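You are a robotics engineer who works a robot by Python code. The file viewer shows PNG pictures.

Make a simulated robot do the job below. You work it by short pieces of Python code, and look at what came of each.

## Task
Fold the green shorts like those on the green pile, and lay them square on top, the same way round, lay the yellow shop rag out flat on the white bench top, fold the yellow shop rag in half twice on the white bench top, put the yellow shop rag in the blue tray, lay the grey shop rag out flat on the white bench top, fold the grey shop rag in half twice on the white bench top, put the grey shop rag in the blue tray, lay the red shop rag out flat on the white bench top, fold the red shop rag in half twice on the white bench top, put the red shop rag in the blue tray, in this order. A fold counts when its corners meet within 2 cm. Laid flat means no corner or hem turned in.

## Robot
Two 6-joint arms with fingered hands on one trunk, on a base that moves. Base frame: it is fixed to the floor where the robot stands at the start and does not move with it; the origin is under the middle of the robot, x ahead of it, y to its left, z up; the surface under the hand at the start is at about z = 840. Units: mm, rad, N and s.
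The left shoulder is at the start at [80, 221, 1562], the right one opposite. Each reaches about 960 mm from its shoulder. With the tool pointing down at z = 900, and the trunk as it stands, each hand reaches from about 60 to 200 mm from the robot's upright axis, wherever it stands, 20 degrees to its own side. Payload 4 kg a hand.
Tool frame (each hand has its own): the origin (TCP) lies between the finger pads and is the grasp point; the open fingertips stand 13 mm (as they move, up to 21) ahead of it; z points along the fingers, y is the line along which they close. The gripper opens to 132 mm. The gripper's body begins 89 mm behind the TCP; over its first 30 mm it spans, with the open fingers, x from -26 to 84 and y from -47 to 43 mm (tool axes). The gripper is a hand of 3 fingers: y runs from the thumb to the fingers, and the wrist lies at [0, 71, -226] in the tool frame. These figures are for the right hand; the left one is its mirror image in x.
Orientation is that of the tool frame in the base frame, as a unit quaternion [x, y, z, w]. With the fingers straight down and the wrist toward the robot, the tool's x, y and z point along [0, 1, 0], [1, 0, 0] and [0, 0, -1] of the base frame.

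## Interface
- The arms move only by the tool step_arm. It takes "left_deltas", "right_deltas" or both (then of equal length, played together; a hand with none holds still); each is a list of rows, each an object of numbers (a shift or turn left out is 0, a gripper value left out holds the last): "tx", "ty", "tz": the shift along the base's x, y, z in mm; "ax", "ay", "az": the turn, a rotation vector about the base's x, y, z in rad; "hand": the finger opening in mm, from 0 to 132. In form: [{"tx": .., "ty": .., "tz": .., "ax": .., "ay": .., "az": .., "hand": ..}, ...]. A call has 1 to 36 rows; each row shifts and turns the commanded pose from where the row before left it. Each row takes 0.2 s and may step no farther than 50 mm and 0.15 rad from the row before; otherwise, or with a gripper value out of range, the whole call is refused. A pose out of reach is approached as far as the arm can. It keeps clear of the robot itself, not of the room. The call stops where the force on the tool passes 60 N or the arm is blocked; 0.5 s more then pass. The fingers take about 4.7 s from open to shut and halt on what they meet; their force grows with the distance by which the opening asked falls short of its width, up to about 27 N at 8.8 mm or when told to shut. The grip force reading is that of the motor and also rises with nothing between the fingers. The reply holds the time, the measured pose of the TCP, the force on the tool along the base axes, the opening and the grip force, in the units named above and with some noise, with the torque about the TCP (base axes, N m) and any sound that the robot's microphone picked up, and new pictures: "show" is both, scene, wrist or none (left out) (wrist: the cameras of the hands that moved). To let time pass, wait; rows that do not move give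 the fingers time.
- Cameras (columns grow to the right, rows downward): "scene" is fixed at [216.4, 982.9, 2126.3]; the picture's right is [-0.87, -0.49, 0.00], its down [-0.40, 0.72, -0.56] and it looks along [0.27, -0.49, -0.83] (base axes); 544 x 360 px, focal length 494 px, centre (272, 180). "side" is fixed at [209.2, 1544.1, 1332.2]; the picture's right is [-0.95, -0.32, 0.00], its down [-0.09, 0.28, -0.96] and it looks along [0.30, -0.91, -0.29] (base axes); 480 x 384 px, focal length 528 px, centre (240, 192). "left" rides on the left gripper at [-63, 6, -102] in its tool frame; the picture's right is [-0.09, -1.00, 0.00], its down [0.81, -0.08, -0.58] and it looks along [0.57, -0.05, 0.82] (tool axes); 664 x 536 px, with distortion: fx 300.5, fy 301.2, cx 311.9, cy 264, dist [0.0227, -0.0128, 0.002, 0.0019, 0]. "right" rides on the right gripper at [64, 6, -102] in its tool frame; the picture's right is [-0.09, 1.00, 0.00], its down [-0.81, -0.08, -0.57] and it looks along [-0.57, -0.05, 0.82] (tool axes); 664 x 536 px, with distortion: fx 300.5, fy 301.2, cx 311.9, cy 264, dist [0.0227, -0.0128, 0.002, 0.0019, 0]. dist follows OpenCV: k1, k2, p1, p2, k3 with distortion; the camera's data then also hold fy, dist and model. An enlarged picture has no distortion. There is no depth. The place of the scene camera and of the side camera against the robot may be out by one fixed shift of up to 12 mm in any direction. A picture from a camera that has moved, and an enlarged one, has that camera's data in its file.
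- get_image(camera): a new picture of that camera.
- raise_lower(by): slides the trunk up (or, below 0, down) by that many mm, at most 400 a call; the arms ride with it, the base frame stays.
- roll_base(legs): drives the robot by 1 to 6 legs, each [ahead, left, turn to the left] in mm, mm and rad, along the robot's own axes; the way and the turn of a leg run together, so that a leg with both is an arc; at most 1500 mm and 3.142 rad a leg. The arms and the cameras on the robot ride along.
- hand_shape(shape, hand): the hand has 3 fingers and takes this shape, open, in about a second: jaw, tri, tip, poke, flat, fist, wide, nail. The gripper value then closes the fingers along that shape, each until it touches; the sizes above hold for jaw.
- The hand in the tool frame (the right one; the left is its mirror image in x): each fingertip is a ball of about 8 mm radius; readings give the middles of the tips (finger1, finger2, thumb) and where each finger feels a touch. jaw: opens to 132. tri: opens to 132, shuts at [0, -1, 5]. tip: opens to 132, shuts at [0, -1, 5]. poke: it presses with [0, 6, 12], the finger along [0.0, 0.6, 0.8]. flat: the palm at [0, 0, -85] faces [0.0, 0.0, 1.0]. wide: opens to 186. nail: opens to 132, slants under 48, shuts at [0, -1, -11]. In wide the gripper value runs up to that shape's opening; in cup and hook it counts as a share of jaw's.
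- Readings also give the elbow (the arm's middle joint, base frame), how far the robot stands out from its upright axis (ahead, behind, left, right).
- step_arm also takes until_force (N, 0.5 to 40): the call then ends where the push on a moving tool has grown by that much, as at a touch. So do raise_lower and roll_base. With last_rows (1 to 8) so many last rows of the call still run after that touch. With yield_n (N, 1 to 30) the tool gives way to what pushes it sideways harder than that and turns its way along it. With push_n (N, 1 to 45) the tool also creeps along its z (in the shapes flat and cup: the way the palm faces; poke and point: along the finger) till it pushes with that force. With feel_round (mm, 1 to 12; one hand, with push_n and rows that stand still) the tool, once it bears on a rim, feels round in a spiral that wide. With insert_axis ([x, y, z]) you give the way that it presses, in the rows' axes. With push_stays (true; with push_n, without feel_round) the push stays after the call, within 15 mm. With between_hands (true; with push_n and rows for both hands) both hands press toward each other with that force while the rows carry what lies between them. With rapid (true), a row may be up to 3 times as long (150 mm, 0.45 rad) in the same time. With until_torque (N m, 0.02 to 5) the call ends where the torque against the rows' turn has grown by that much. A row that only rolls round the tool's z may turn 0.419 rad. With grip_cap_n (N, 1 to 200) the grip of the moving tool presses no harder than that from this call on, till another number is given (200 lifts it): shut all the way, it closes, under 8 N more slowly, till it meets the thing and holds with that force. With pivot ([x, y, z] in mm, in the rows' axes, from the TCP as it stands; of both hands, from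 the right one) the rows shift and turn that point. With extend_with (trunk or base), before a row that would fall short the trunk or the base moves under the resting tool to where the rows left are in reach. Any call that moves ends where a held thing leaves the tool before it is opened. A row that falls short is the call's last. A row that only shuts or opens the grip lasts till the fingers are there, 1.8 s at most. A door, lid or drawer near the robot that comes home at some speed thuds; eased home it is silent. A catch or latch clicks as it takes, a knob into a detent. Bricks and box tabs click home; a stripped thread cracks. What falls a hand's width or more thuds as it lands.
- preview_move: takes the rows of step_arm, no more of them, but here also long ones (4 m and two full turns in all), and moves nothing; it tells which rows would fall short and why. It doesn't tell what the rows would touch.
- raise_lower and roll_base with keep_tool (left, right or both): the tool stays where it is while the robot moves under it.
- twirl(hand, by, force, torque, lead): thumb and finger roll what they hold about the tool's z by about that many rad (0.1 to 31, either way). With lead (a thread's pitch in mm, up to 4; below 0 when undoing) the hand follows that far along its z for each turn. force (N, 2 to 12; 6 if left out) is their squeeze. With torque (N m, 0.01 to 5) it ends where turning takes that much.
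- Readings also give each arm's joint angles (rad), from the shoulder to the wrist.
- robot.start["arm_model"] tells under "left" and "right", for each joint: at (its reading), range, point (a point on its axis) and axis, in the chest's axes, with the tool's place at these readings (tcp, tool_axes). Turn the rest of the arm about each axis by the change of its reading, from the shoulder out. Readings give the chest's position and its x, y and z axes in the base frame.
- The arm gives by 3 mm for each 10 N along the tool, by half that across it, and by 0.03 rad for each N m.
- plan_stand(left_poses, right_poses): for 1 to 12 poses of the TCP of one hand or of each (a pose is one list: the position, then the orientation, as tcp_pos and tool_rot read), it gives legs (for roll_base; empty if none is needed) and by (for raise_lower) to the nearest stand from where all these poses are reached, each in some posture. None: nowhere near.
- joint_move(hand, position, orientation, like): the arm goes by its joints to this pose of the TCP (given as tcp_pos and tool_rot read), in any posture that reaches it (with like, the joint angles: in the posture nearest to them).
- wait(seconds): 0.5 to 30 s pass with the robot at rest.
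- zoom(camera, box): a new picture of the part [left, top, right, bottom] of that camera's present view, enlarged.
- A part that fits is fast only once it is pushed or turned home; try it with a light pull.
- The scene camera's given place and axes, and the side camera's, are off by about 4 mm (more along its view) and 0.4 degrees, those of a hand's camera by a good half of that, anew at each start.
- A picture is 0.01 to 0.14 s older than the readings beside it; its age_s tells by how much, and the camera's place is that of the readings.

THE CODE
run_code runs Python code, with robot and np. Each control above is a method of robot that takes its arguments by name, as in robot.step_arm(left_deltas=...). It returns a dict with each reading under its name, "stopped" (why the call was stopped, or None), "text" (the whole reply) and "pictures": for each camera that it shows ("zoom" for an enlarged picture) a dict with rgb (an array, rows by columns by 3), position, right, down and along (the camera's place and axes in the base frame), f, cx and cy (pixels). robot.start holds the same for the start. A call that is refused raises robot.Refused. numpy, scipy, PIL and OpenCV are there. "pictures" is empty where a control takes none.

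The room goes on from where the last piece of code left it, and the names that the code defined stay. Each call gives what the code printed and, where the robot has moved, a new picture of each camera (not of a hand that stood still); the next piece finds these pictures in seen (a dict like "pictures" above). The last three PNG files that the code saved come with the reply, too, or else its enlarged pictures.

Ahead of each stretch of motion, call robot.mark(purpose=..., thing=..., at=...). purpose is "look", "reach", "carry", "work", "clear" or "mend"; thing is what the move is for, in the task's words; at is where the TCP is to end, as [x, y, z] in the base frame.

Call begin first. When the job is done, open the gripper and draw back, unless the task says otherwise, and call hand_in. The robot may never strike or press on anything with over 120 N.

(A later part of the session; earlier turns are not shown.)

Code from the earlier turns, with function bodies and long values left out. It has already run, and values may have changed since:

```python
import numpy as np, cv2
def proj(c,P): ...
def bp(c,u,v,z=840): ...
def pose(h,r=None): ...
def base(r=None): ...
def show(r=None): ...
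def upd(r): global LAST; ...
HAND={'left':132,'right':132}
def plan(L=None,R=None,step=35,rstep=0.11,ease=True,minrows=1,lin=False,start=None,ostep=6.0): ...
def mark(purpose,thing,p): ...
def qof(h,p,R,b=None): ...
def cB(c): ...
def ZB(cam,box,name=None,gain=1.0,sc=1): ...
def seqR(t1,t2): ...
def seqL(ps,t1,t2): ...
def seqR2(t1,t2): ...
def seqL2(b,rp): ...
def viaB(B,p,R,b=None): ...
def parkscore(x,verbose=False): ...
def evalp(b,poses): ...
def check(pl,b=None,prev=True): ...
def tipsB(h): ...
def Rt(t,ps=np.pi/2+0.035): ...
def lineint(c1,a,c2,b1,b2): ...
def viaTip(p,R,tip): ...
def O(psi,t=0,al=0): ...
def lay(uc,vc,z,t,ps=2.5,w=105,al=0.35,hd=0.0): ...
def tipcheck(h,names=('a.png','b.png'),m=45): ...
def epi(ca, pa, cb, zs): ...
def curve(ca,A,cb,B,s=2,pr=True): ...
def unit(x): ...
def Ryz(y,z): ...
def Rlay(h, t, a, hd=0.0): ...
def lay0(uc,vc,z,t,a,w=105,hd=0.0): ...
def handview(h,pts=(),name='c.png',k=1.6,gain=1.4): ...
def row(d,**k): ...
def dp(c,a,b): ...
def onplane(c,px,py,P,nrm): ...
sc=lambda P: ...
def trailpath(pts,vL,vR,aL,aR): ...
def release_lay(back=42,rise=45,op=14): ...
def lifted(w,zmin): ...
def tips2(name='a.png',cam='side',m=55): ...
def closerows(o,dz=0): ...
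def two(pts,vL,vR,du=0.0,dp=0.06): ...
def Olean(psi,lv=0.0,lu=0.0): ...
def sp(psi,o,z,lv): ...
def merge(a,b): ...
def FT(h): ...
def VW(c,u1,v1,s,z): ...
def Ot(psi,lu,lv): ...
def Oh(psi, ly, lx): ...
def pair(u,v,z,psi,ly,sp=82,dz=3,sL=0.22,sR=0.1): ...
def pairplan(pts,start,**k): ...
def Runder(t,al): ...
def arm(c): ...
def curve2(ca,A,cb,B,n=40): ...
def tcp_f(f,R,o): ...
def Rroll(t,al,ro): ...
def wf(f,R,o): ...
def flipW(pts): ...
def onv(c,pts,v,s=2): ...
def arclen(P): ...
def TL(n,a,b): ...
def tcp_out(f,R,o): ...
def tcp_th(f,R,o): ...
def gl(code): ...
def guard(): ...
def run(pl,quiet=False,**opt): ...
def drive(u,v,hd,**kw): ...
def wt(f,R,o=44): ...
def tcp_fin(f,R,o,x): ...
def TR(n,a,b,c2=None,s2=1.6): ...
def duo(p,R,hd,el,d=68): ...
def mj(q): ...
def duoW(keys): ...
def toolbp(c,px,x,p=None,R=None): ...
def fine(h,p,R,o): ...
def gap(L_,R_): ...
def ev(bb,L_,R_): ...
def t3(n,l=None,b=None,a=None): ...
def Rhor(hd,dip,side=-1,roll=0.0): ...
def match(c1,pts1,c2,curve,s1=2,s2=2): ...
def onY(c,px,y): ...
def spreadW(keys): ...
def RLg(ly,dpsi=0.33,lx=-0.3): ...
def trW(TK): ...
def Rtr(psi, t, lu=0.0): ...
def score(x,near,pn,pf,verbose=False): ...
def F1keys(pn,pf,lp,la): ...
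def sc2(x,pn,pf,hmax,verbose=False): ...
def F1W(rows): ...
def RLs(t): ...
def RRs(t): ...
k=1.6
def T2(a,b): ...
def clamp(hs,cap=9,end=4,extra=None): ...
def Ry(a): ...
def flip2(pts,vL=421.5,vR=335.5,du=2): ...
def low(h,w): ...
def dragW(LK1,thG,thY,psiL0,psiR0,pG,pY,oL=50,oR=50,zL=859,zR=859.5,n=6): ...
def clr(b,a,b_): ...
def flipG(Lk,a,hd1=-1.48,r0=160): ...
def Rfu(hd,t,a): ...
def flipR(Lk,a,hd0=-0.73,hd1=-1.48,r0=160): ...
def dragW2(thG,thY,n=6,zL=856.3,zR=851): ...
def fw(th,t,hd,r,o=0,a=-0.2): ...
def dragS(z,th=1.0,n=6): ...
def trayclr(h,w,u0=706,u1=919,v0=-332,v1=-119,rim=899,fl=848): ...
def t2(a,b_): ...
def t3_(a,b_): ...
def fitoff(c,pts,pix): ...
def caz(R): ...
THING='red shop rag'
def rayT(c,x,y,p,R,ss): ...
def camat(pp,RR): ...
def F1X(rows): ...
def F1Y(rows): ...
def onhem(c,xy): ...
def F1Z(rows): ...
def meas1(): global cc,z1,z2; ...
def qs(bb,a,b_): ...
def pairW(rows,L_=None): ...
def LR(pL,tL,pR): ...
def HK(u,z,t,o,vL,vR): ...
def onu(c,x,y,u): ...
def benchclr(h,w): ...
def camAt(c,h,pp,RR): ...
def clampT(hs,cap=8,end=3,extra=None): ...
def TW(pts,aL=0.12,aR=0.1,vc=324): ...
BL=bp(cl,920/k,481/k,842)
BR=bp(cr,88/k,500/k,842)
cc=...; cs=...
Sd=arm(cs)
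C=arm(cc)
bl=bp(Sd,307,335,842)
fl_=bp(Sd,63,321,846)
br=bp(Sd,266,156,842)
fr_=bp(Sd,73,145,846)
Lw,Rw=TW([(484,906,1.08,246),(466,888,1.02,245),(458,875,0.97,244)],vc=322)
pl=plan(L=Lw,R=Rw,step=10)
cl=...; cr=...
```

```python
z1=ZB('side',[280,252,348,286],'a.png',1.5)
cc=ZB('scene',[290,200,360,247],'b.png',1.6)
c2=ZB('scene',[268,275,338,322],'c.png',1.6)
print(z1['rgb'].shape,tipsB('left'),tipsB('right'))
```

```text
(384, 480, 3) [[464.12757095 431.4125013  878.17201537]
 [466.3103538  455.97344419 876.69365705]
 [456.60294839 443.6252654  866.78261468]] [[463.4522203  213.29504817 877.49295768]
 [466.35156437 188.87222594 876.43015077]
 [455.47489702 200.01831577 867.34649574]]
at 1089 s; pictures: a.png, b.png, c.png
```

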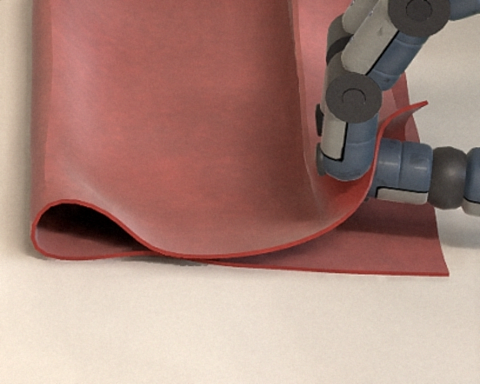

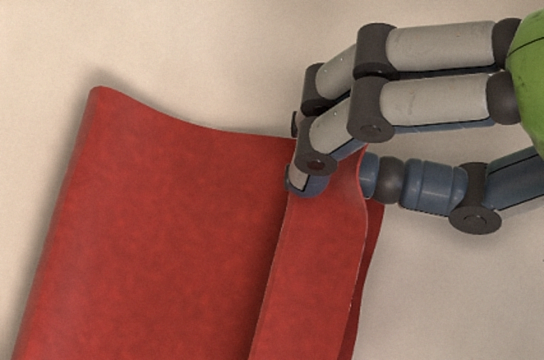

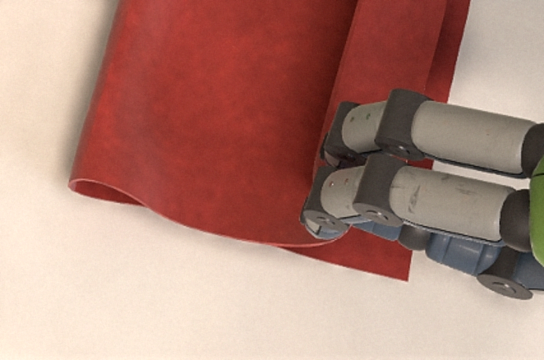

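```python
Lw,Rw=TW([(480,900,1.03,245),(515,928,1.05,246),(540,936,1.05,246),(516,922,1.08,246),(492,898,1.06,245),(478,880,1.0,244)],vc=321)
pl=plan(L=Lw,R=Rw,step=13)
if check(pl):
    mark('mend',THING,Lw[-1][0])
    run(pl)
    z1=ZB('side',[272,247,348,291],'a.png',1.5)
    cc=ZB('scene',[260,200,380,320],'b.png',1.4)
```

```text
rows 17 margin(row,joint) {'left': (0.64, 0, 4), 'right': (0.67, 1, 4)} clear (94, 0)
every row is in reach
t 1092.4 stopped None base [ -43.57  319.04    0.   1547.2 ]
left [477.6 442.6 879.8] psi -0.01 z [ 0.83 -0.12 -0.54] F [ 1.3  3.2 -8.9] open 2.8 grip 8.0 q [-0.23 -0.17  1.52  0.03 -1.05  0.13]
right [477.3 198.6 880.4] psi 0.0 z [ 0.84  0.1  -0.54] F [-2.8 -2.   1.4] open 3.9 grip 7.8 q [-0.26 -0.17  1.52 -0.   -1.05  0.18]
  | left joints allow a turn about the tool's z of: [3.142, -2.618]
  | right joints allow a turn about the tool's z of: [2.618, -3.142]
  | stops so far: 2, the hardest at 65 N
at 1093 s; pictures: scene, right, left, side, a.png, b.png
```

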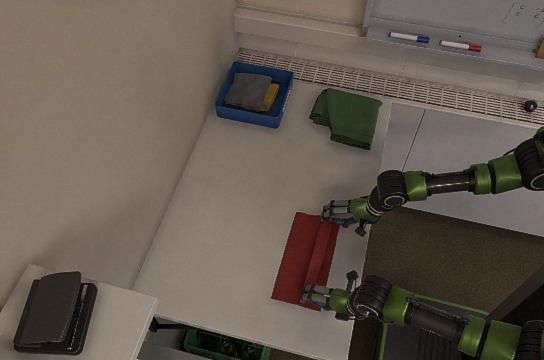

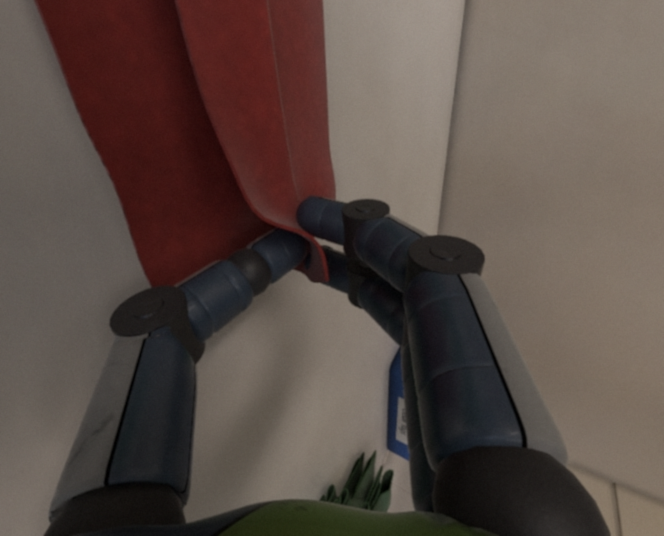

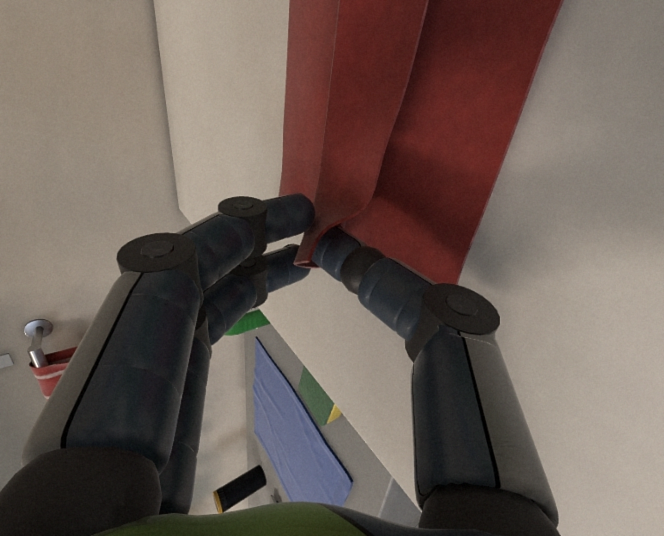

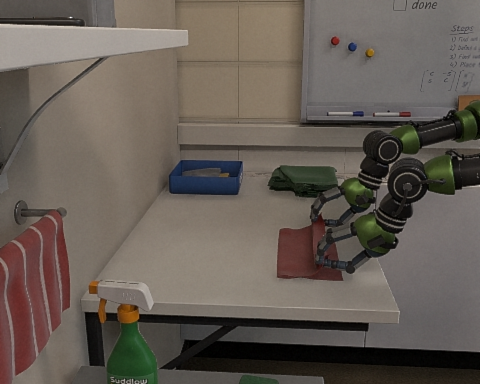

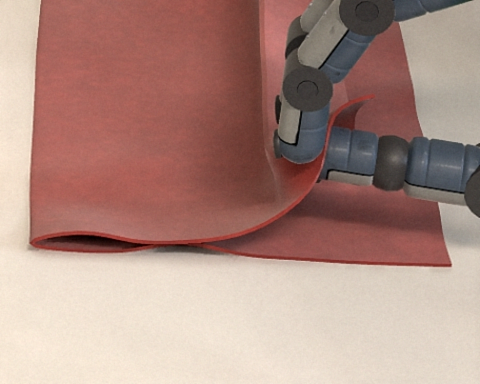

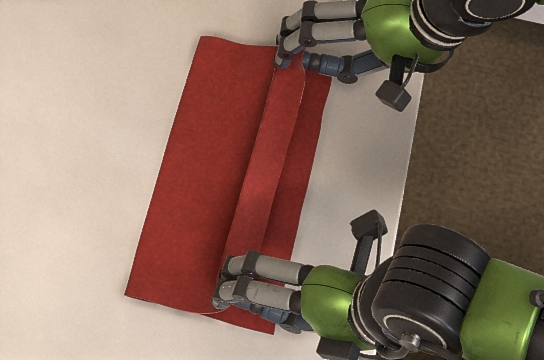

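```python
Lw,Rw=TW([(470,874,0.96,244)],vc=321)
pl=plan(L=Lw,R=Rw,step=5);run(pl,quiet=True)
P={h:pose(h) for h in('left','right')}
mark('clear',THING,P['left'][0]+[-55,10,45])
r=upd(robot.step_arm(left_deltas=[{'hand':14}],right_deltas=[{'hand':14}]));HAND['left']=HAND['right']=14
W={};back=56;rise=45;op=14
for h,s in(('left',1),('right',-1)):
    p,R=P[h]
    W[h]=[(p+[-back*0.55,3*s,2],R,op+4),(p+[-back,6*s,rise*0.3],Rlay(h,0.8,0.15 if s>0 else 0.1),op+10),(p+[-back,8*s,rise],Rlay(h,0.65,0.15 if s>0 else 0.1),op+16)]
pl=plan(L=W['left'],R=W['right'],step=14,rstep=0.1)
if check(pl):
    run(pl)
    robot.wait(seconds=1.2)
    z1=ZB('side',[265,212,365,292],'a.png',1.4)
    cc=ZB('scene',[260,200,380,320],'b.png',1.4)
```

```text
rows 9 margin(row,joint) {'left': (0.39, 9, 4), 'right': (0.39, 9, 4)} clear (94, 0)
every row is in reach
t 1099.0 stopped None base [ -43.57  319.04    0.   1547.2 ]
left [414.1 451.3 919.5] psi -0.0 z [ 0.6  -0.15 -0.78] F [ 1.4  3.7 -9.2] open 29.0 grip 0.0 q [-0.18 -0.21  1.79  0.12 -1.61  0.09]
right [414.1 191.1 918.7] psi 0.0 z [ 0.6   0.1  -0.79] F [-3.5 -1.4  1.1] open 29.0 grip 0.0 q [-0.23 -0.2   1.78  0.09 -1.62  0.17]
  | left joints allow a turn about the tool's z of: [3.142, -2.793]
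  | right joints allow a turn about the tool's z of: [2.618, -3.316]
  | stops so far: 2, the hardest at 65 N
at 1100 s; pictures: scene, right, left, side, a.png, b.png
```

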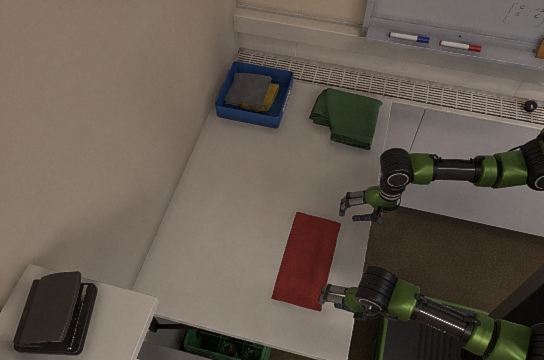

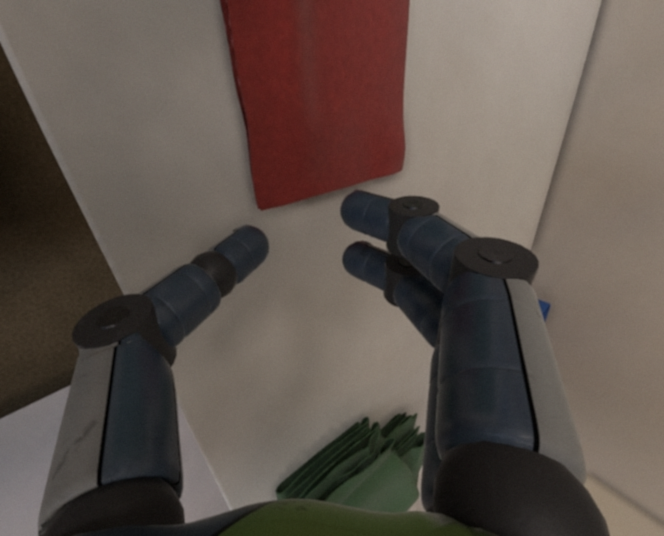

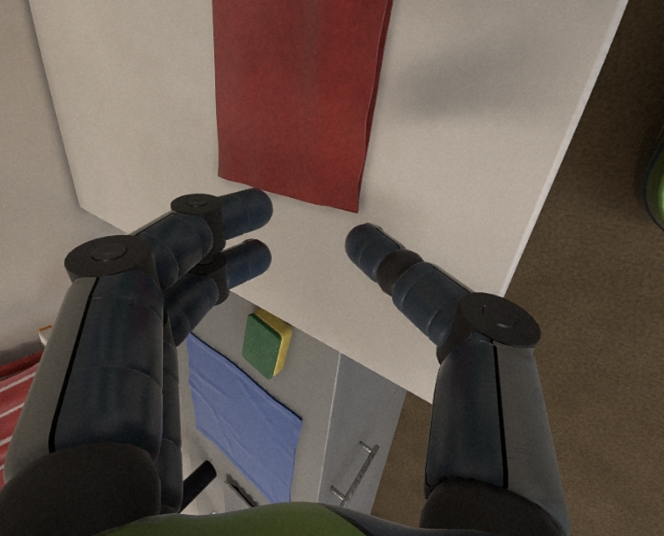

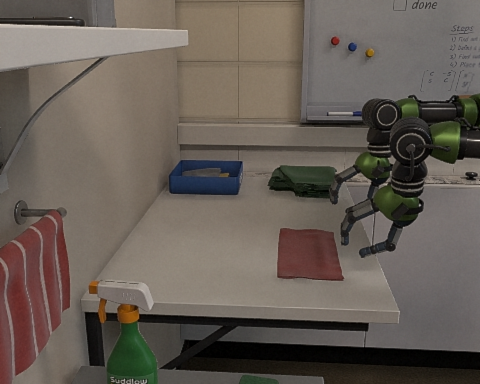

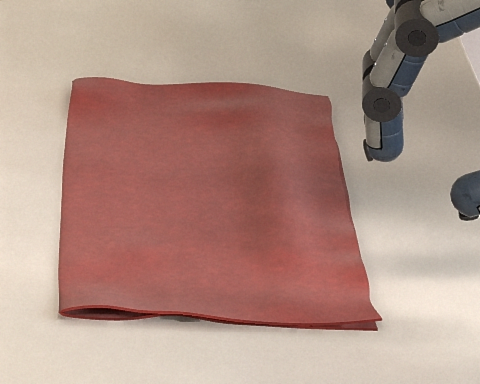

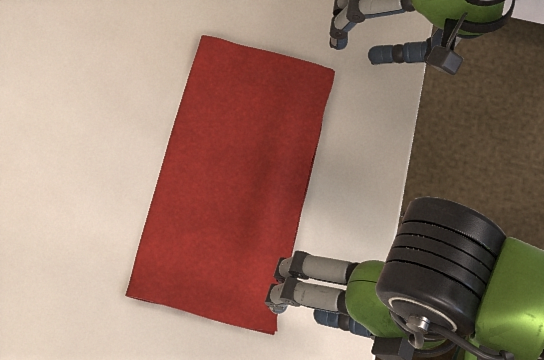

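```python
z2=ZB('right',[225,150,315,223],'b.png',1.7)
cl=cB(seen['left']);cr=cB(seen['right'])
S_=dict(nr=bp(cr,259,209,844),fr=bp(cr,403,170,845),nl=bp(cl,358,213,844),fl=bp(cl,219,177,845));print(S_)
C=arm(cc);print(bp(C,335,70,844),bp(C,202,36,845),bp(C,275,333,844),bp(C,125,295,845))
RL0=Runder(1.15,-0.2);RR0=Runder(1.15,0.12)
for tr in(1547,1490):
  bb=(-44,319,0,tr)
  print(tr,'L',[qs(bb,(np.array([u,321,856.]),O(ps)),(np.array([300,140,900.]),Olean(1.5,0,0.7))).split(' R')[0] for u,ps in((502,1.57),(502,2.1),(490,2.6),(447,3.14))])
  print(tr,'R',[qs(bb,(np.array([300,500,900.]),Olean(1.5,0,0.7)),(np.array([u,321,856.]),O(ps))).split(' R')[1] for u,ps in((502,1.57),(502,2.1),(490,2.6),(447,3.14))])
```

```text
{'nr': array([429.2, 185.9, 844. ]), 'fr': array([562.9, 182.1, 845. ]), 'nl': array([433.3, 456.4, 844. ]), 'fl': array([567.4, 458.7, 845. ])}
[434.8 181.2 844. ] [569.4 176.7 845. ] [440.  453.9 844. ] [576.7 453.5 845. ]
1547 L ['L[-0.3, 0.38, 0.9, 0.73, -1.16, 1.61] 0.42', 'L[-0.35, 0.27, 1.06, 0.58, -0.85, 2.16] 0.64', 'L[-0.43, 0.19, 1.17, 0.12, -0.67, 2.96] 0.04', 'L[-0.56, 0.11, 1.29, -0.48, -0.83, -2.36] 0.64']
1547 R ['[-0.56, 0.77, 0.21, -0.58, -1.43, -0.79] -0.04 c177', '[-0.58, 0.5, 0.71, -0.72, -1.33, -1.3] 0.23 c152', '[-0.58, 0.32, 1.0, -0.71, -1.09, -1.75] 0.55 c138', '[-0.57, 0.12, 1.27, -0.49, -0.84, -2.34] 0.66 c133']
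1490 L ['L[-0.3, 0.32, 1.16, 0.69, -1.31, 1.75] 0.70', 'L[-0.35, 0.23, 1.3, 0.51, -1.01, 2.29] 0.72', 'L[-0.43, 0.16, 1.39, 0.1, -0.85, 2.99] 0.01', 'L[-0.56, 0.07, 1.49, -0.42, -0.99, -2.45] 0.55']
1490 R ['[-0.56, 0.55, 0.8, -0.59, -1.74, -1.0] 0.27 c166', '[-0.58, 0.41, 1.03, -0.7, -1.5, -1.45] 0.50 c150', '[-0.58, 0.27, 1.24, -0.66, -1.24, -1.89] 0.77 c138', '[-0.57, 0.08, 1.48, -0.43, -1.0, -2.44] 0.57 c133']
at 1100 s; pictures: b.png
```

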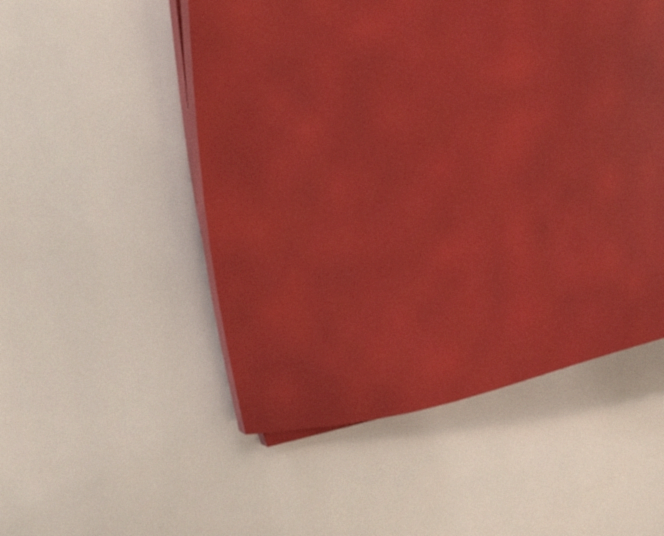

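```python
cS=np.array([500.,320.5])
Rw=[((440,225,932),Olean(0.4,0.03,0.58),45),((470,270,936),Olean(0.85,0.0,0.42),62),((492,305,934),Olean(1.3,0,0.2),78),((cS[0],cS[1],932),Olean(np.pi/2,0,0.0),90)]
Lw=[((370,470,935),Olean(-0.75,-0.1,0.7),34),((325,490,945),Olean(-1.55,-0.1,0.72),40),((300,500,945),Olean(-2.35,-0.12,0.8),46),((285,495,940),Runder(0.95,-0.15),52)]
for a,b_ in zip(Lw,Rw): print(qs(base(),(np.array(a[0],float),a[1]),(np.array(b_[0],float),b_[1])))
pl=plan(L=Lw,R=Rw,step=25,rstep=0.125)
ok=check(pl)
```

```text
L[-0.39, -0.35, 1.92, -0.39, -1.56, -0.22] 0.44 R[-0.41, -0.03, 1.67, -0.18, -1.79, 0.05] 0.21 c121
L[-0.6, -0.54, 1.97, -0.89, -1.37, -0.53] 0.60 R[-0.52, 0.18, 1.42, -0.42, -1.91, -0.29] 0.09 c131
L[-0.76, -0.68, 1.87, -1.46, -1.11, -0.62] 0.47 R[-0.56, 0.38, 1.14, -0.57, -1.88, -0.74] 0.13 c170
L[-0.31, -0.74, 1.68, -2.9, -0.72, -0.2] -0.04 R[-0.56, 0.52, 0.91, -0.59, -1.81, -1.04] 0.20 c196
rows 29 margin(row,joint) {'left': (-0.04, 29, 3), 'right': (0.09, 14, 4)} clear (108, 3)
every row is in reach
at 1100 s; pictures: scene, side
```

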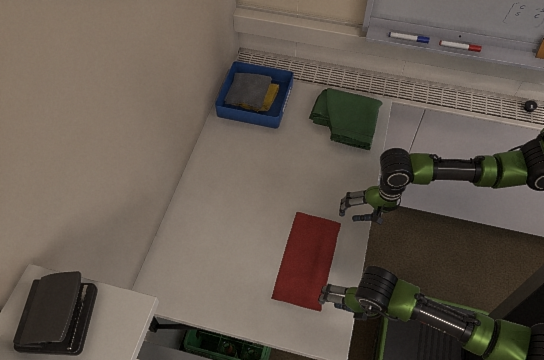

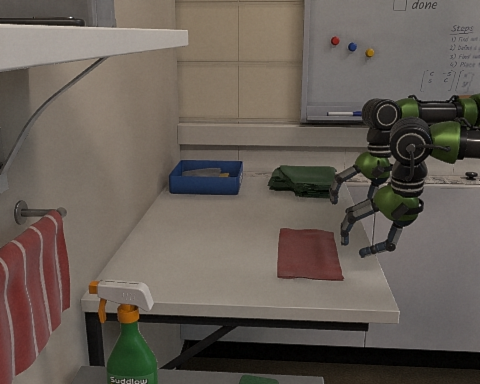

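```python
RL0=Runder(1.15,-0.2);RR0=Runder(1.15,0.12)
for p_ in((290,366,850),(318,366,789)):
    a=wf(np.array(p_,float),RL0,50);b_=wf(np.array([p_[0],278,p_[2]],float),RR0,50);print(qs((-44,319,0,1480),a,b_))
Rw=[((438,222,930),Olean(0.4,0.05,0.64),45),((466,265,932),Olean(0.88,0.05,0.52),62),((490,303,932),Olean(1.35,0.03,0.27),78),((cS[0],cS[1],930),Olean(np.pi/2,0,0.0),90)]
Lw=[((385,465,932),Olean(-0.6,-0.12,0.68),34),((345,475,942),Olean(-1.25,-0.12,0.7),40),((315,480,945),Olean(-1.9,-0.15,0.75),46),((295,480,945),Olean(-2.5,-0.18,0.82),52)]
pl=plan(L=Lw,R=Rw,step=25,rstep=0.125)
if check(pl):
    mark('reach',THING,np.r_[cS,856])
    run(pl,quiet=True)
    r=upd(robot.raise_lower(by=-62));w0=upd(robot.wait(seconds=0.5));show();print(tipsB('right'))
    cr=handview('right',name='c.png',gain=1.5)
```

```text
L[-1.28, -0.46, 1.46, -2.08, -1.34, -0.86] 0.59 R[-1.34, -0.41, 1.43, -1.99, -1.44, -0.94] 0.52 c28
L[-1.09, -0.31, 1.12, -2.26, -1.32, -0.62] 0.60 R[-1.18, -0.27, 1.09, -2.13, -1.41, -0.71] 0.60 c28
rows 22 margin(row,joint) {'left': (0.39, 2, 4), 'right': (0.18, 14, 4)} clear (104, 4)
every row is in reach
t 1107.3 stopped None base [ -43.27  320.62    0.   1485.2 ]
left [294.9 480.1 883.2] psi -2.3 z [ 0.73 -0.16 -0.67] F [-0.7  0.7 -0.7] open 50.6 grip 0.2 q [-0.93 -0.69  1.85 -1.51 -1.19 -0.59]
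right [500.1 321.4 867.9] psi 1.56 z [ 0. -0. -1.] F [-1.   0.5  0.7] open 91.3 grip 0.1 q [-0.56  0.5   0.94 -0.6  -1.82 -1.04]
  | stops so far: 2, the hardest at 65 N
[[488.24894446 374.23510476 861.65940528]
 [512.74782618 373.95536464 861.49649509]
 [498.96560987 267.46421805 864.32601979]]
at 1107 s; pictures: scene, right, left, side, c.png
```

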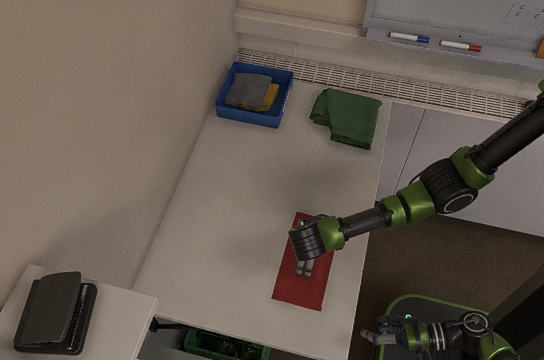

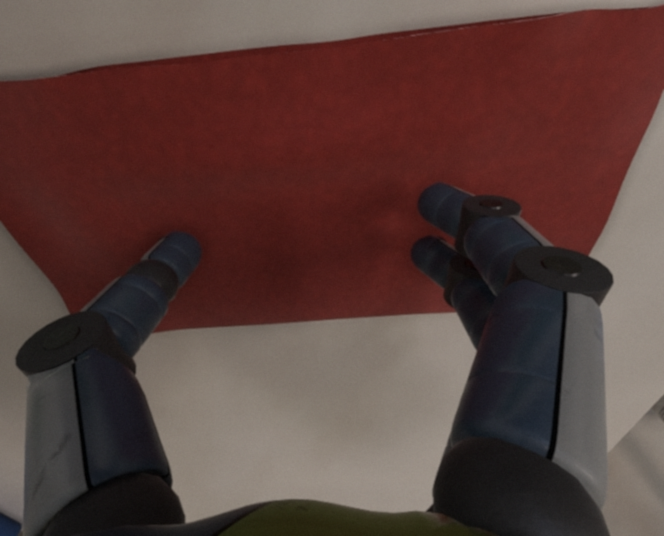

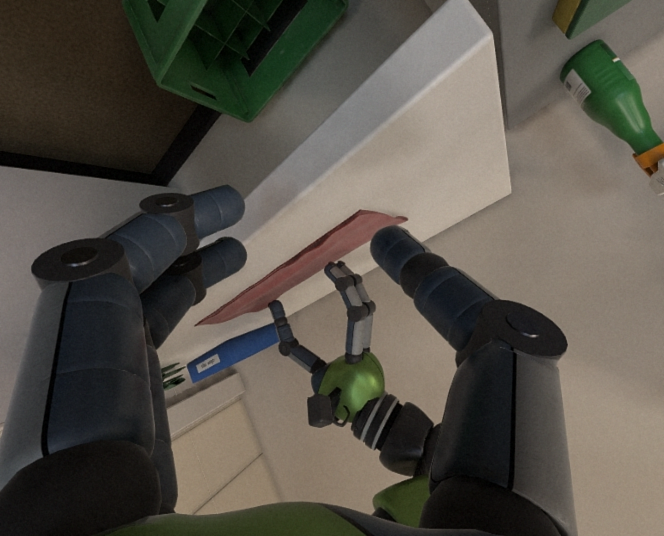

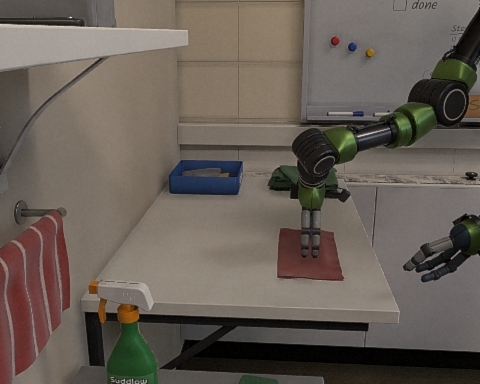

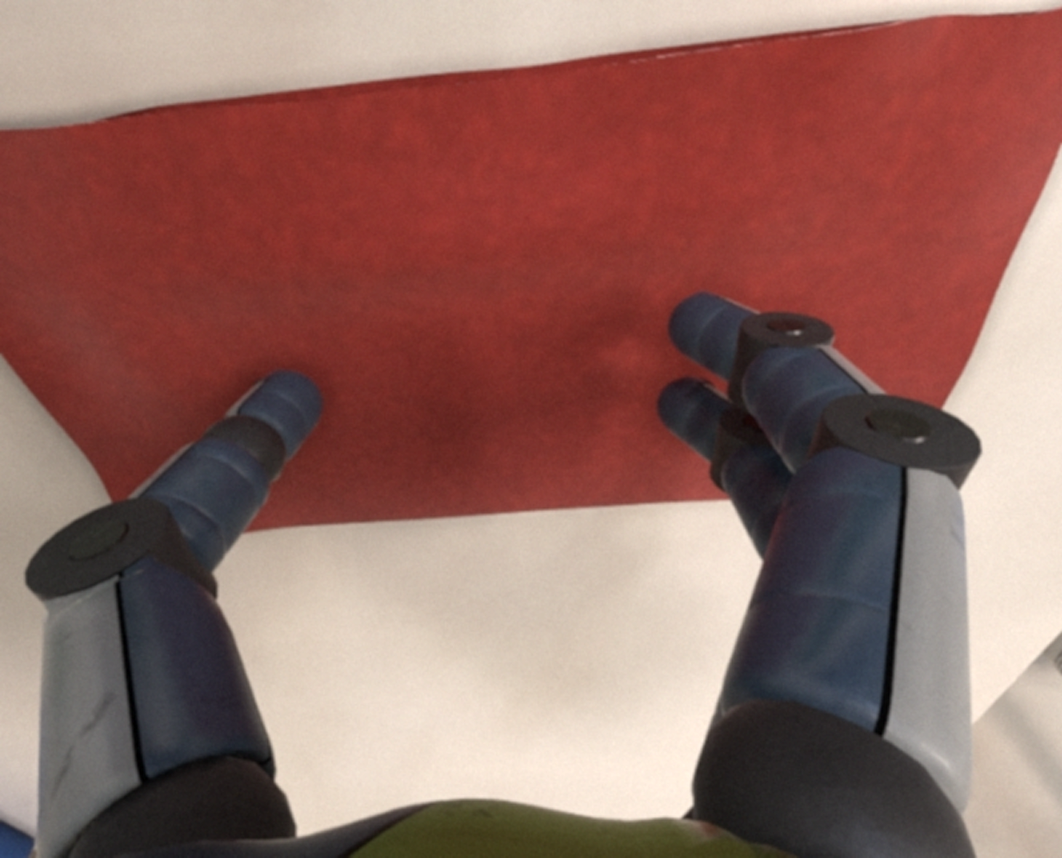

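```python
Fz0=w0['right_mean force'][2]
pl=plan(R=[((500,321,860),Oh(np.pi/2,0.026,0),90),((500,321,855.5),Oh(np.pi/2,0.026,0),90)],step=4)
run(pl,quiet=True)
w=upd(robot.wait(seconds=0.5));show();print(w['right_mean force'][2]-Fz0,w['right_torque'],w0['right_torque']);print(tipsB('right'))
```

```text
t 1109.3 stopped None base [ -43.27  320.62    0.   1485.2 ]
left [294.9 480.1 883.1] psi -2.3 z [ 0.73 -0.16 -0.67] F [-0.4  0.5 -1. ] open 50.6 grip 0.1 q [-0.93 -0.69  1.85 -1.52 -1.19 -0.59]
right [499.7 321.5 855.8] psi 1.57 z [-0.    0.02 -1.  ] F [-1.3  0.1  0.9] open 91.8 grip 0.1 q [-0.56  0.5   0.92 -0.57 -1.77 -1.03]
  | stops so far: 2, the hardest at 65 N
0.37 [0.05, -0.16, 0.05] [0.0, -0.12, 0.03]
[[487.41496416 374.39225887 851.09685228]
 [511.91483721 374.31897234 850.87135452]
 [499.00963901 267.68059507 850.69148395]]
at 1109 s; pictures: scene, right, side
```

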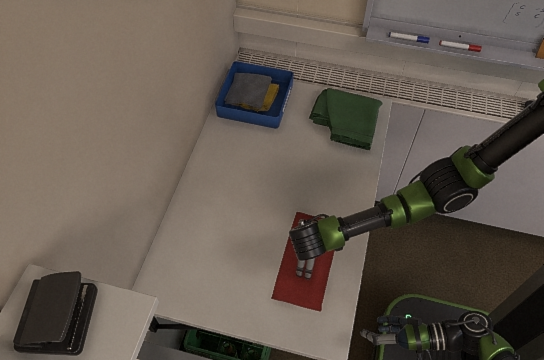

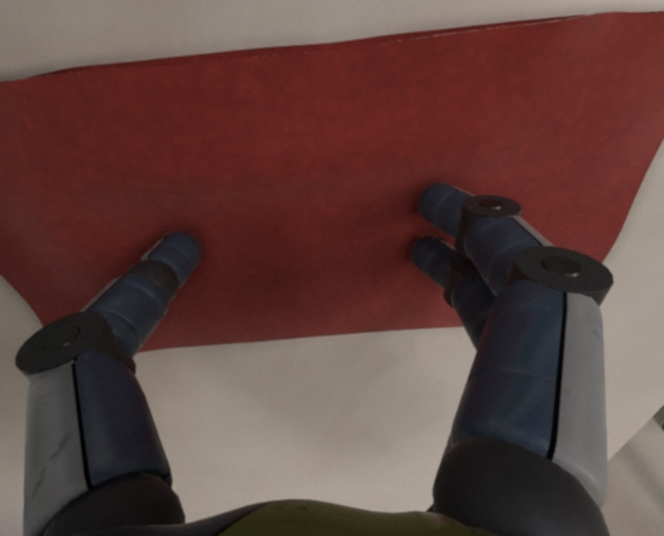

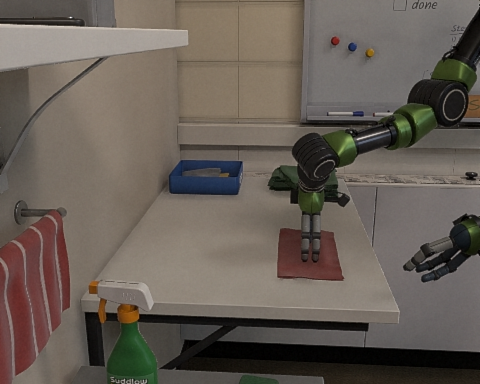

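```python
p,R=pose('right');z0=p[2]
mark('work',THING,(450,321,855))
r=upd(robot.step_arm(right_deltas=[{'tz':-1.2},{},{}],push_n=4))
p,R=pose('right');print(p,r['right_wrist_force'])
z0=p[2]
Rw=[((u,321,z0),Oh(np.pi/2+a,0.026,0),90) for u,a in((503,0.4),(503,0.8),(497,1.2),(478,1.5),(451,1.583))]
pl=plan(R=Rw,step=12,rstep=0.085)
if check(pl):
    run(pl,push_n=4)
    cc=ZB('scene',[260,200,400,320],'a.png',1.4)
    cs=ZB('side',[270,200,420,320],'b.png',1.3)
    cl=handview('left',name='c.png',gain=1.5)
```

```text
[499.97919089 321.08269631 854.9       ] [-2.3, 0.3, 4.6]
rows 22 margin(row,joint) {'right': (0.25, 0, 4)} clear (174, 22)
every row is in reach
t 1115.1 stopped None base [ -44.22  320.14    0.   1485.2 ]
left [294.6 479.9 883.2] psi -2.3 z [ 0.73 -0.16 -0.67] F [-0.6  0.1 -1.4] open 50.6 grip 0.1 q [-0.93 -0.69  1.85 -1.52 -1.19 -0.59]
right [451.8 321.  855.7] psi -3.12 z [-0.03 -0.   -1.  ] F [1.  0.6 2.9] open 73.1 grip 0.9 q [-0.56  0.1   1.49 -0.38 -1.03 -2.5 ]
  | right joints allow a turn about the tool's z of: [1.92, -0.349]
  | stops so far: 2, the hardest at 65 N
at 1115 s; pictures: scene, right, side, a.png, b.png, c.png
```

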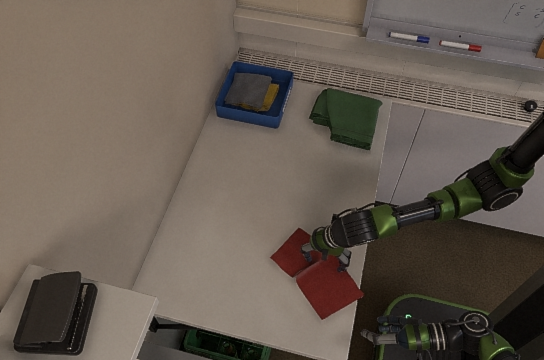

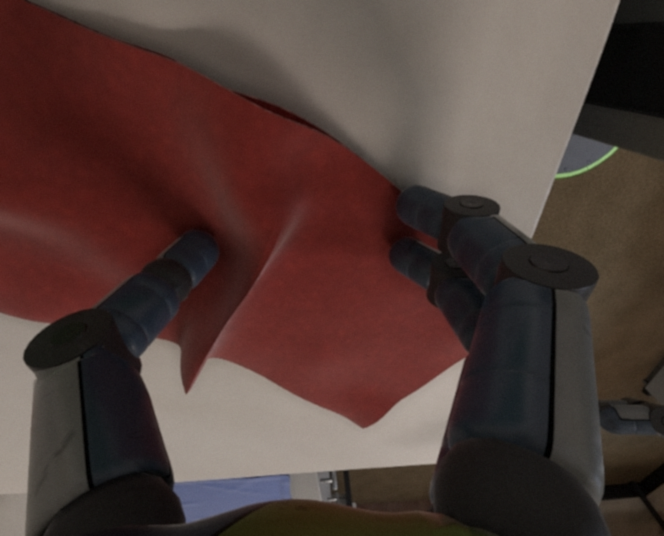

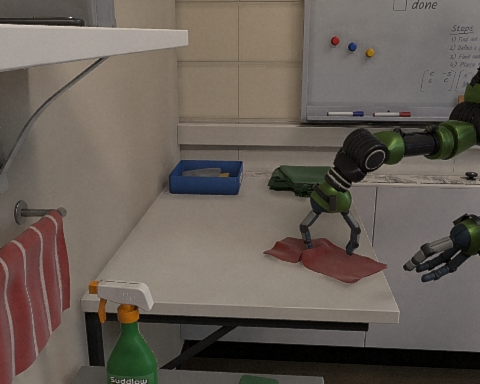

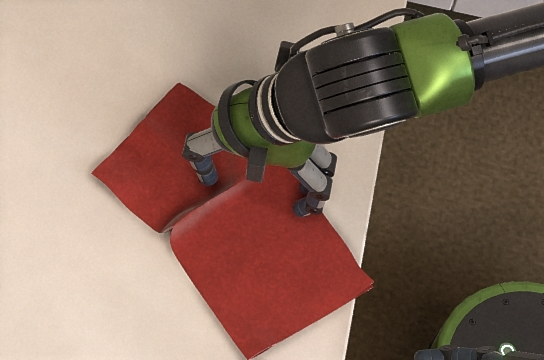

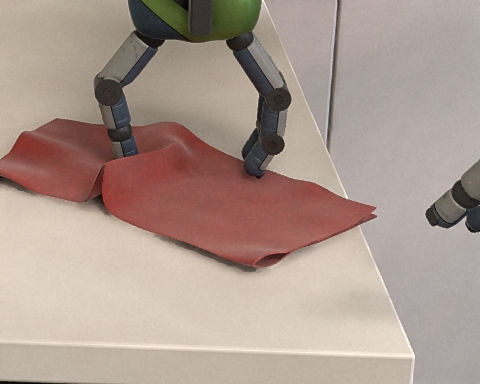

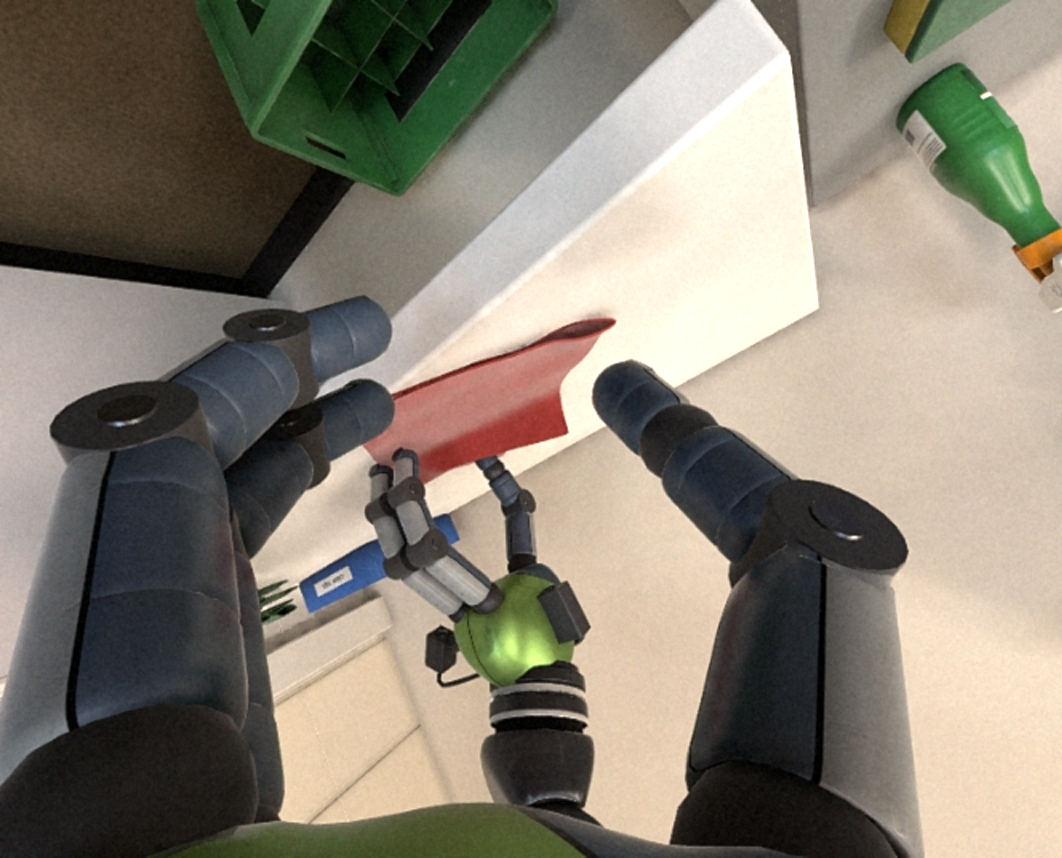

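```python
C=arm(cc);Sd=arm(cs)
print('scene edge',bp(C,392,92,840.5),bp(C,350,330,840.5))
fh=bp(C,180,84,846);ff=bp(C,92,175,846);nh=bp(C,373,286,845);nf=bp(C,250,359,845)
print('far hem',fh,'far fold',ff,'near hem',nh,'near fold',nf,'ruck',bp(C,170,232,860))
print(tipsB('right'),proj(C,tipsB('right')))
def part(h_,f_,sgn):
    e=(f_-h_)[:2];e/=np.linalg.norm(e);ax=np.array([e[1],-e[0]]);m=(h_+f_)[:2]/2
    return m,ax,np.arctan2(ax[1],ax[0])
print(part(fh,ff,1),part(nh,nf,1))
print(robot.wait(seconds=0.5)['text'])
```

```text
scene edge [348.6 182.2 840.5] [350.6 426.9 840.5]
far hem [549.8 227.7 846. ] far fold [608.5 341.9 846. ] near hem [337.4 383.5 845. ] near fold [431.3 475.9 845. ] ruck [524.3 384.7 860. ]
[[407.17376322 308.19961102 850.51797567]
 [408.62956324 332.63397247 851.19075104]
 [497.75913455 321.94307808 849.97243454]] [[311.35081709 190.23334324]
 [305.26768783 213.46178277]
 [212.54832922 181.34913936]]
(array([579.15, 284.8 ]), array([ 0.88938733, -0.45715443]), np.float64(-0.4747930896546358)) (array([384.35, 429.7 ]), array([ 0.70139076, -0.71277697]), np.float64(-0.7934495192090145))
time: 1115.6
left_tcp_pos: [169.8, 540.7, 883.2]
left_tool_rot: [0.862, -0.299, 0.38, -0.149]
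left_wrist_force: [-0.6, -0.2, -1.4]
left_mean force: [-0.55, -0.18, -1.3]
left_torque: [0.04, -0.18, -0.01]
left_opening: 50.6
left_gripper_force: 0.0
left_shape: jaw
left_fingertips: [[-12.2, 34.0, 6.1], [11.5, 33.9, 5.1], [0.1, -35.2, 3.4]]
left_joint angles: [-0.927, -0.688, 0.0, 1.847, -1.515, -1.187, -0.586]
left_elbow: [-260.0, 665.0, 1172.0]
right_tcp_pos: [361.5, 425.9, 855.7]
right_tool_rot: [0.796, -0.605, -0.009, 0.014]
right_wrist_force: [0.7, 0.4, 3.0]
right_mean force: [0.94, 0.62, 3.09]
right_torque: [0.0, -0.17, 0.0]
right_opening: 73.1
right_gripper_force: 0.4
right_shape: jaw
right_fingertips: [[11.9, 44.7, 6.7], [-12.5, 42.8, 5.9], [-0.1, -46.1, 4.2]]
right_joint angles: [-0.56, 0.096, 0.0, 1.492, -0.382, -1.031, -2.498]
right_elbow: [64.0, 160.0, 1116.0]
trunk travel left (down, up): [-738.0, 102.0]
robot x, y, heading: [-121.7, 299.1, 0.251]
stands out: [570.0, 290.0, 470.0, 320.0]
chest position: [-118.5, 301.6, 1485.2]
chest axes: [[0.9684, 0.2492, -0.0008], [-0.2492, 0.9684, -0.0008], [0.0006, 0.001, 1.0]]
stops so far: 2, the hardest at 65 N
at 1116 s; pictures: scene, side
```

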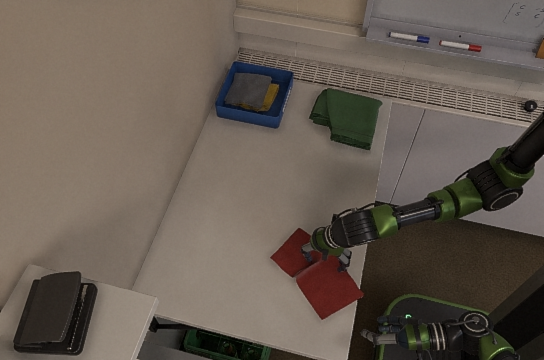

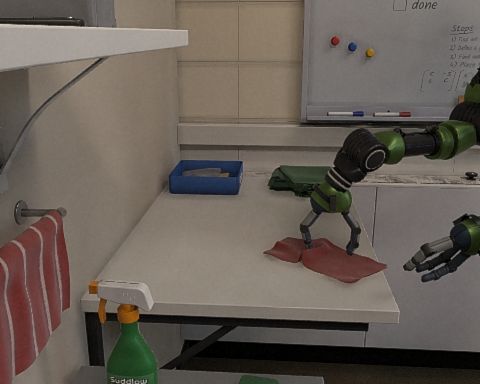

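```python
mN=np.array([384.35,429.7]);aN=-0.793;mF=np.array([579.15,284.8]);aF=-0.475
ex=lambda a:np.array([np.cos(a),np.sin(a)])
Pn=mN+62*ex(aN);Pf=mF-26*ex(aF);print(Pn,Pf,np.linalg.norm(Pn-Pf))
def both(pn,psL,pf,psR,z,luL=0.05,luR=0.0): return (np.r_[pn,z],Olean(psL,0,luL),10),(np.r_[pf,z],Olean(psR,0,luR),10)
for ps0 in(-3.5,-3.3,-2.9,-2.5,-2.2):
  for pr0 in (2.67,2.0):
    a,b_=both(Pn,ps0,Pf,pr0,856);a2,b2=both((373,321),ps0+0.79,(555,321),pr0+0.475,856)
    print(ps0,pr0,ev(base(),a,b_),clr(base(),a,b_),ev(base(),a2,b2),clr(base(),a2,b2))
```

```text
[427.85608769 385.52738027] [556.02838924 296.69079963] 155.94895621479947
-3.5 2.67 L-0.10/5 R0.65/4 28 L0.70/4 R0.46/5 -33
-3.5 2.0 L-0.10/5 R0.29/4 38 L0.70/4 R0.47/4 -36
-3.3 2.67 L0.21/5 R0.65/4 28 L0.57/4 R0.46/5 -43
-3.3 2.0 L0.21/5 R0.29/4 33 L0.57/4 R0.47/4 -42
-2.9 2.67 L0.75/5 R0.65/4 12 L0.32/4 R0.46/5 -54
-2.9 2.0 L0.75/5 R0.29/4 12 L0.32/4 R0.47/4 -49
-2.5 2.67 L0.71/4 R0.65/4 -15 L0.10/4 R0.46/5 -62
-2.5 2.0 L0.71/4 R0.29/4 -11 L0.10/4 R0.47/4 -45
-2.2 2.67 L0.52/4 R0.65/4 -34 L-0.03/4 R0.46/5 -64
-2.2 2.0 L0.52/4 R0.29/4 -27 L-0.03/4 R0.47/4 -45
at 1116 s; pictures: none, as the robot has not moved
```

```python
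res=[]
for psL0,psL1 in((-3.3,-2.9),(-3.3,-2.6),(-3.4,-3.1)):
 for lvL,luL in((-0.3,0.1),(-0.45,0.1),(-0.45,0.35),(-0.3,0.4)):
  for pr0,lvR,luR in((2.67,0.0,0),(2.67,0.25,0),(2.67,0.35,0.1),(2.3,0.3,0)):
    a=(np.r_[Pn,858],Olean(psL0,lvL,luL));b_=(np.r_[Pf,858],Olean(pr0,lvR,luR))
    a2=(np.array([373,321,858.]),Olean(psL1,lvL,luL));b2=(np.array([555,321,858.]),Olean(pr0+0.475,lvR,luR))
    o1,c1_=evalp(base(),{'left':a,'right':b_});o2,c2_=evalp(base(),{'left':a2,'right':b2})
    m=min(o1['left'][1],o1['right'][1],o2['left'][1],o2['right'][1])
    res.append((round(min(c1_,c2_)),round(m,2),psL0,psL1,lvL,luL,pr0,lvR,luR))
for r_ in sorted(res,reverse=True)[:16]: print(r_)
```

```text
(107, np.float64(0.51), -3.4, -3.1, -0.45, 0.35, 2.3, 0.3, 0)
(107, np.float64(0.33), -3.4, -3.1, -0.45, 0.35, 2.67, 0.25, 0)
(107, np.float64(0.2), -3.3, -2.9, -0.45, 0.35, 2.67, 0.25, 0)
(107, np.float64(0.2), -3.3, -2.9, -0.45, 0.35, 2.3, 0.3, 0)
(106, np.float64(0.3), -3.4, -3.1, -0.45, 0.35, 2.67, 0.35, 0.1)
(106, np.float64(0.2), -3.3, -2.9, -0.45, 0.35, 2.67, 0.35, 0.1)
(105, np.float64(0.2), -3.3, -2.6, -0.45, 0.35, 2.67, 0.35, 0.1)
(100, np.float64(0.2), -3.3, -2.6, -0.45, 0.35, 2.67, 0.25, 0)
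(100, np.float64(-0.0), -3.4, -3.1, -0.3, 0.4, 2.67, 0.25, 0)
(98, np.float64(-0.0), -3.4, -3.1, -0.3, 0.4, 2.3, 0.3, 0)
(97, np.float64(0.16), -3.3, -2.9, -0.3, 0.4, 2.67, 0.35, 0.1)
(97, np.float64(0.16), -3.3, -2.9, -0.3, 0.4, 2.67, 0.25, 0)
(97, np.float64(-0.0), -3.4, -3.1, -0.3, 0.4, 2.67, 0.35, 0.1)
(95, np.float64(0.2), -3.3, -2.6, -0.45, 0.35, 2.3, 0.3, 0)
(95, np.float64(0.17), -3.4, -3.1, -0.45, 0.1, 2.67, 0.25, 0)
(95, np.float64(-0.03), -3.3, -2.9, -0.45, 0.1, 2.67, 0.25, 0)
at 1116 s; pictures: none, as the robot has not moved
```

```python
def tipW(q,R,o=10):
    T=np.array([[12,o/2+8.5,5],[-12,o/2+8.5,5],[0,-o/2-9,4.]])@R.T
    i=T[:,2].argmin();return (np.array(q,float)-T[i],R,o)
RLa=Olean(-3.4,-0.38,0.15);RLb=Olean(-2.95,-0.38,0.15);RRa=Olean(2.6,0.2,0.0);RRb=Olean(3.0,0.2,0.0)
a0_,b0_=tipW(np.r_[Pn,851],RLa),tipW(np.r_[Pf,851],RRa);a1_,b1_=tipW((373,321,851),RLb),tipW((555,321,851),RRb)
print(ev(base(),a0_,b0_),clr(base(),a0_,b0_),ev(base(),a1_,b1_),clr(base(),a1_,b1_),gap(a0_,b0_),gap(a1_,b1_))
pR,RRn=pose('right');pL,RLn=pose('left')
up=lambda w,dz:(w[0]+[0,0,dz],w[1],w[2])
Rw=[(pR+[3,0,22],RRn,80),((500,305,895),Olean(2.9,0.1,0.0),50),up(b0_,28)[:2]+(22,),up(b0_,9)]
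Lw=[(pL+[10,-3,8],Olean(-2.65,-0.22,0.7),44),((350,450,905),Olean(-2.95,-0.3,0.45),32),up(a0_,30)[:2]+(18,),up(a0_,9)]
pl=plan(L=Lw,R=Rw,step=18,rstep=0.1,ostep=5.5)
if check(pl):
    mark('mend',THING,a0_[0])
    run(pl)
    w0=upd(robot.wait(seconds=0.5));print(tipsB('left'),tipsB('right'))
    cc=ZB('scene',[260,200,400,330],'a.png',1.4)
    cl=handview('left',name='b.png',gain=1.5);cr=handview('right',name='c.png',gain=1.5)
```

```text
L0.03/5 R0.65/5 92 L0.70/2 R0.58/5 73 (np.float64(71.6), 48, 30) (np.float64(84.4), 48, 12)
rows 18 margin(row,joint) {'left': (-0.13, 14, 5), 'right': (0.48, 3, 5)} clear (91, 15)
left hand would fall short: row 14, 15 (row 14: joint 6 at its end (1 is at the shoulder); short by 13.0 mm and 0.07 rad; another posture of the arm reaches the last pose; with extend_with the robot looks for a place from which the rows are in reach)
at 1116 s; pictures: scene, side
```

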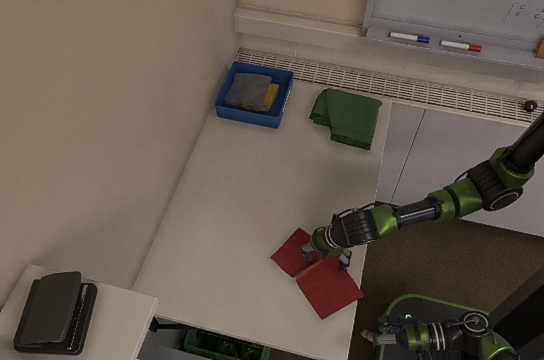

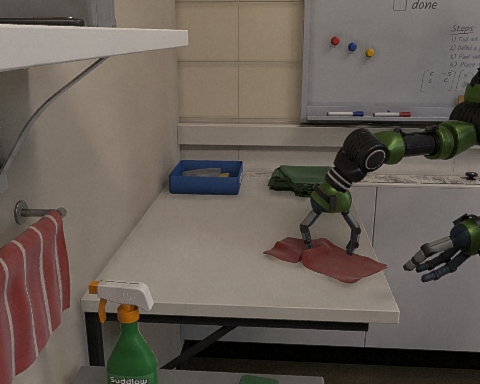

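```python
RLa=Olean(-3.1,-0.36,0.1);RLb=Olean(-2.7,-0.38,0.1)
a0_=tipW(np.r_[Pn,851],RLa);a1_=tipW((373,321,851),RLb)
print(ev(base(),a0_,b0_),clr(base(),a0_,b0_),ev(base(),a1_,b1_),clr(base(),a1_,b1_))
Lw=[(pL+[10,-3,8],Olean(-2.55,-0.22,0.68),44),((350,450,905),Olean(-2.75,-0.3,0.42),32),up(a0_,30)[:2]+(18,),up(a0_,9)]
Lw[2]=(Lw[2][0],Olean(-3.0,-0.35,0.15),18)
pl=plan(L=Lw,R=Rw,step=18,rstep=0.1,ostep=5.5)
if check(pl):
    mark('mend',THING,a0_[0])
    run(pl)
    w0=upd(robot.wait(seconds=0.5));print(tipsB('left'),tipsB('right'))
    cc=ZB('scene',[260,200,400,330],'a.png',1.4)
    cl=handview('left',name='b.png',gain=1.5);cr=handview('right',name='c.png',gain=1.5)
```

```text
L0.28/5 R0.65/5 87 L0.73/2 R0.58/5 58
rows 18 margin(row,joint) {'left': (0.28, 18, 5), 'right': (0.48, 2, 5)} clear (87, 17)
every row is in reach
t 1119.8 stopped None base [ -42.33  319.45    0.   1485.2 ]
left [441.  376.1 869.9] psi -3.09 z [ 0.1  -0.35 -0.93] F [ 1.   0.8 -0.3] open 10.8 grip 0.1 q [-0.27 -0.15  1.73  0.06 -0.73 -2.72]
right [572.5 298.6 863.7] psi 2.61 z [-0.    0.2  -0.98] F [-0.1  0.   0.7] open 15.0 grip 3.9 q [-0.38  0.38  1.14 -0.43 -1.06 -2.03]
  | left joints allow a turn about the tool's z of: [0.0, -2.269]
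  | right joints allow a turn about the tool's z of: [1.396, -0.698]
  | stops so far: 2, the hardest at 65 N
[[429.39768484 384.62855131 860.43627442]
 [429.12683079 362.24957293 869.12580635]
 [456.28293476 375.62243448 867.16555345]] [[555.17803405 295.90149867 858.49621481]
 [567.5799124  316.63853197 861.96880222]
 [582.90750149 293.71117728 858.19767247]]
at 1120 s; pictures: scene, right, left, side, a.png, b.png, c.png
```

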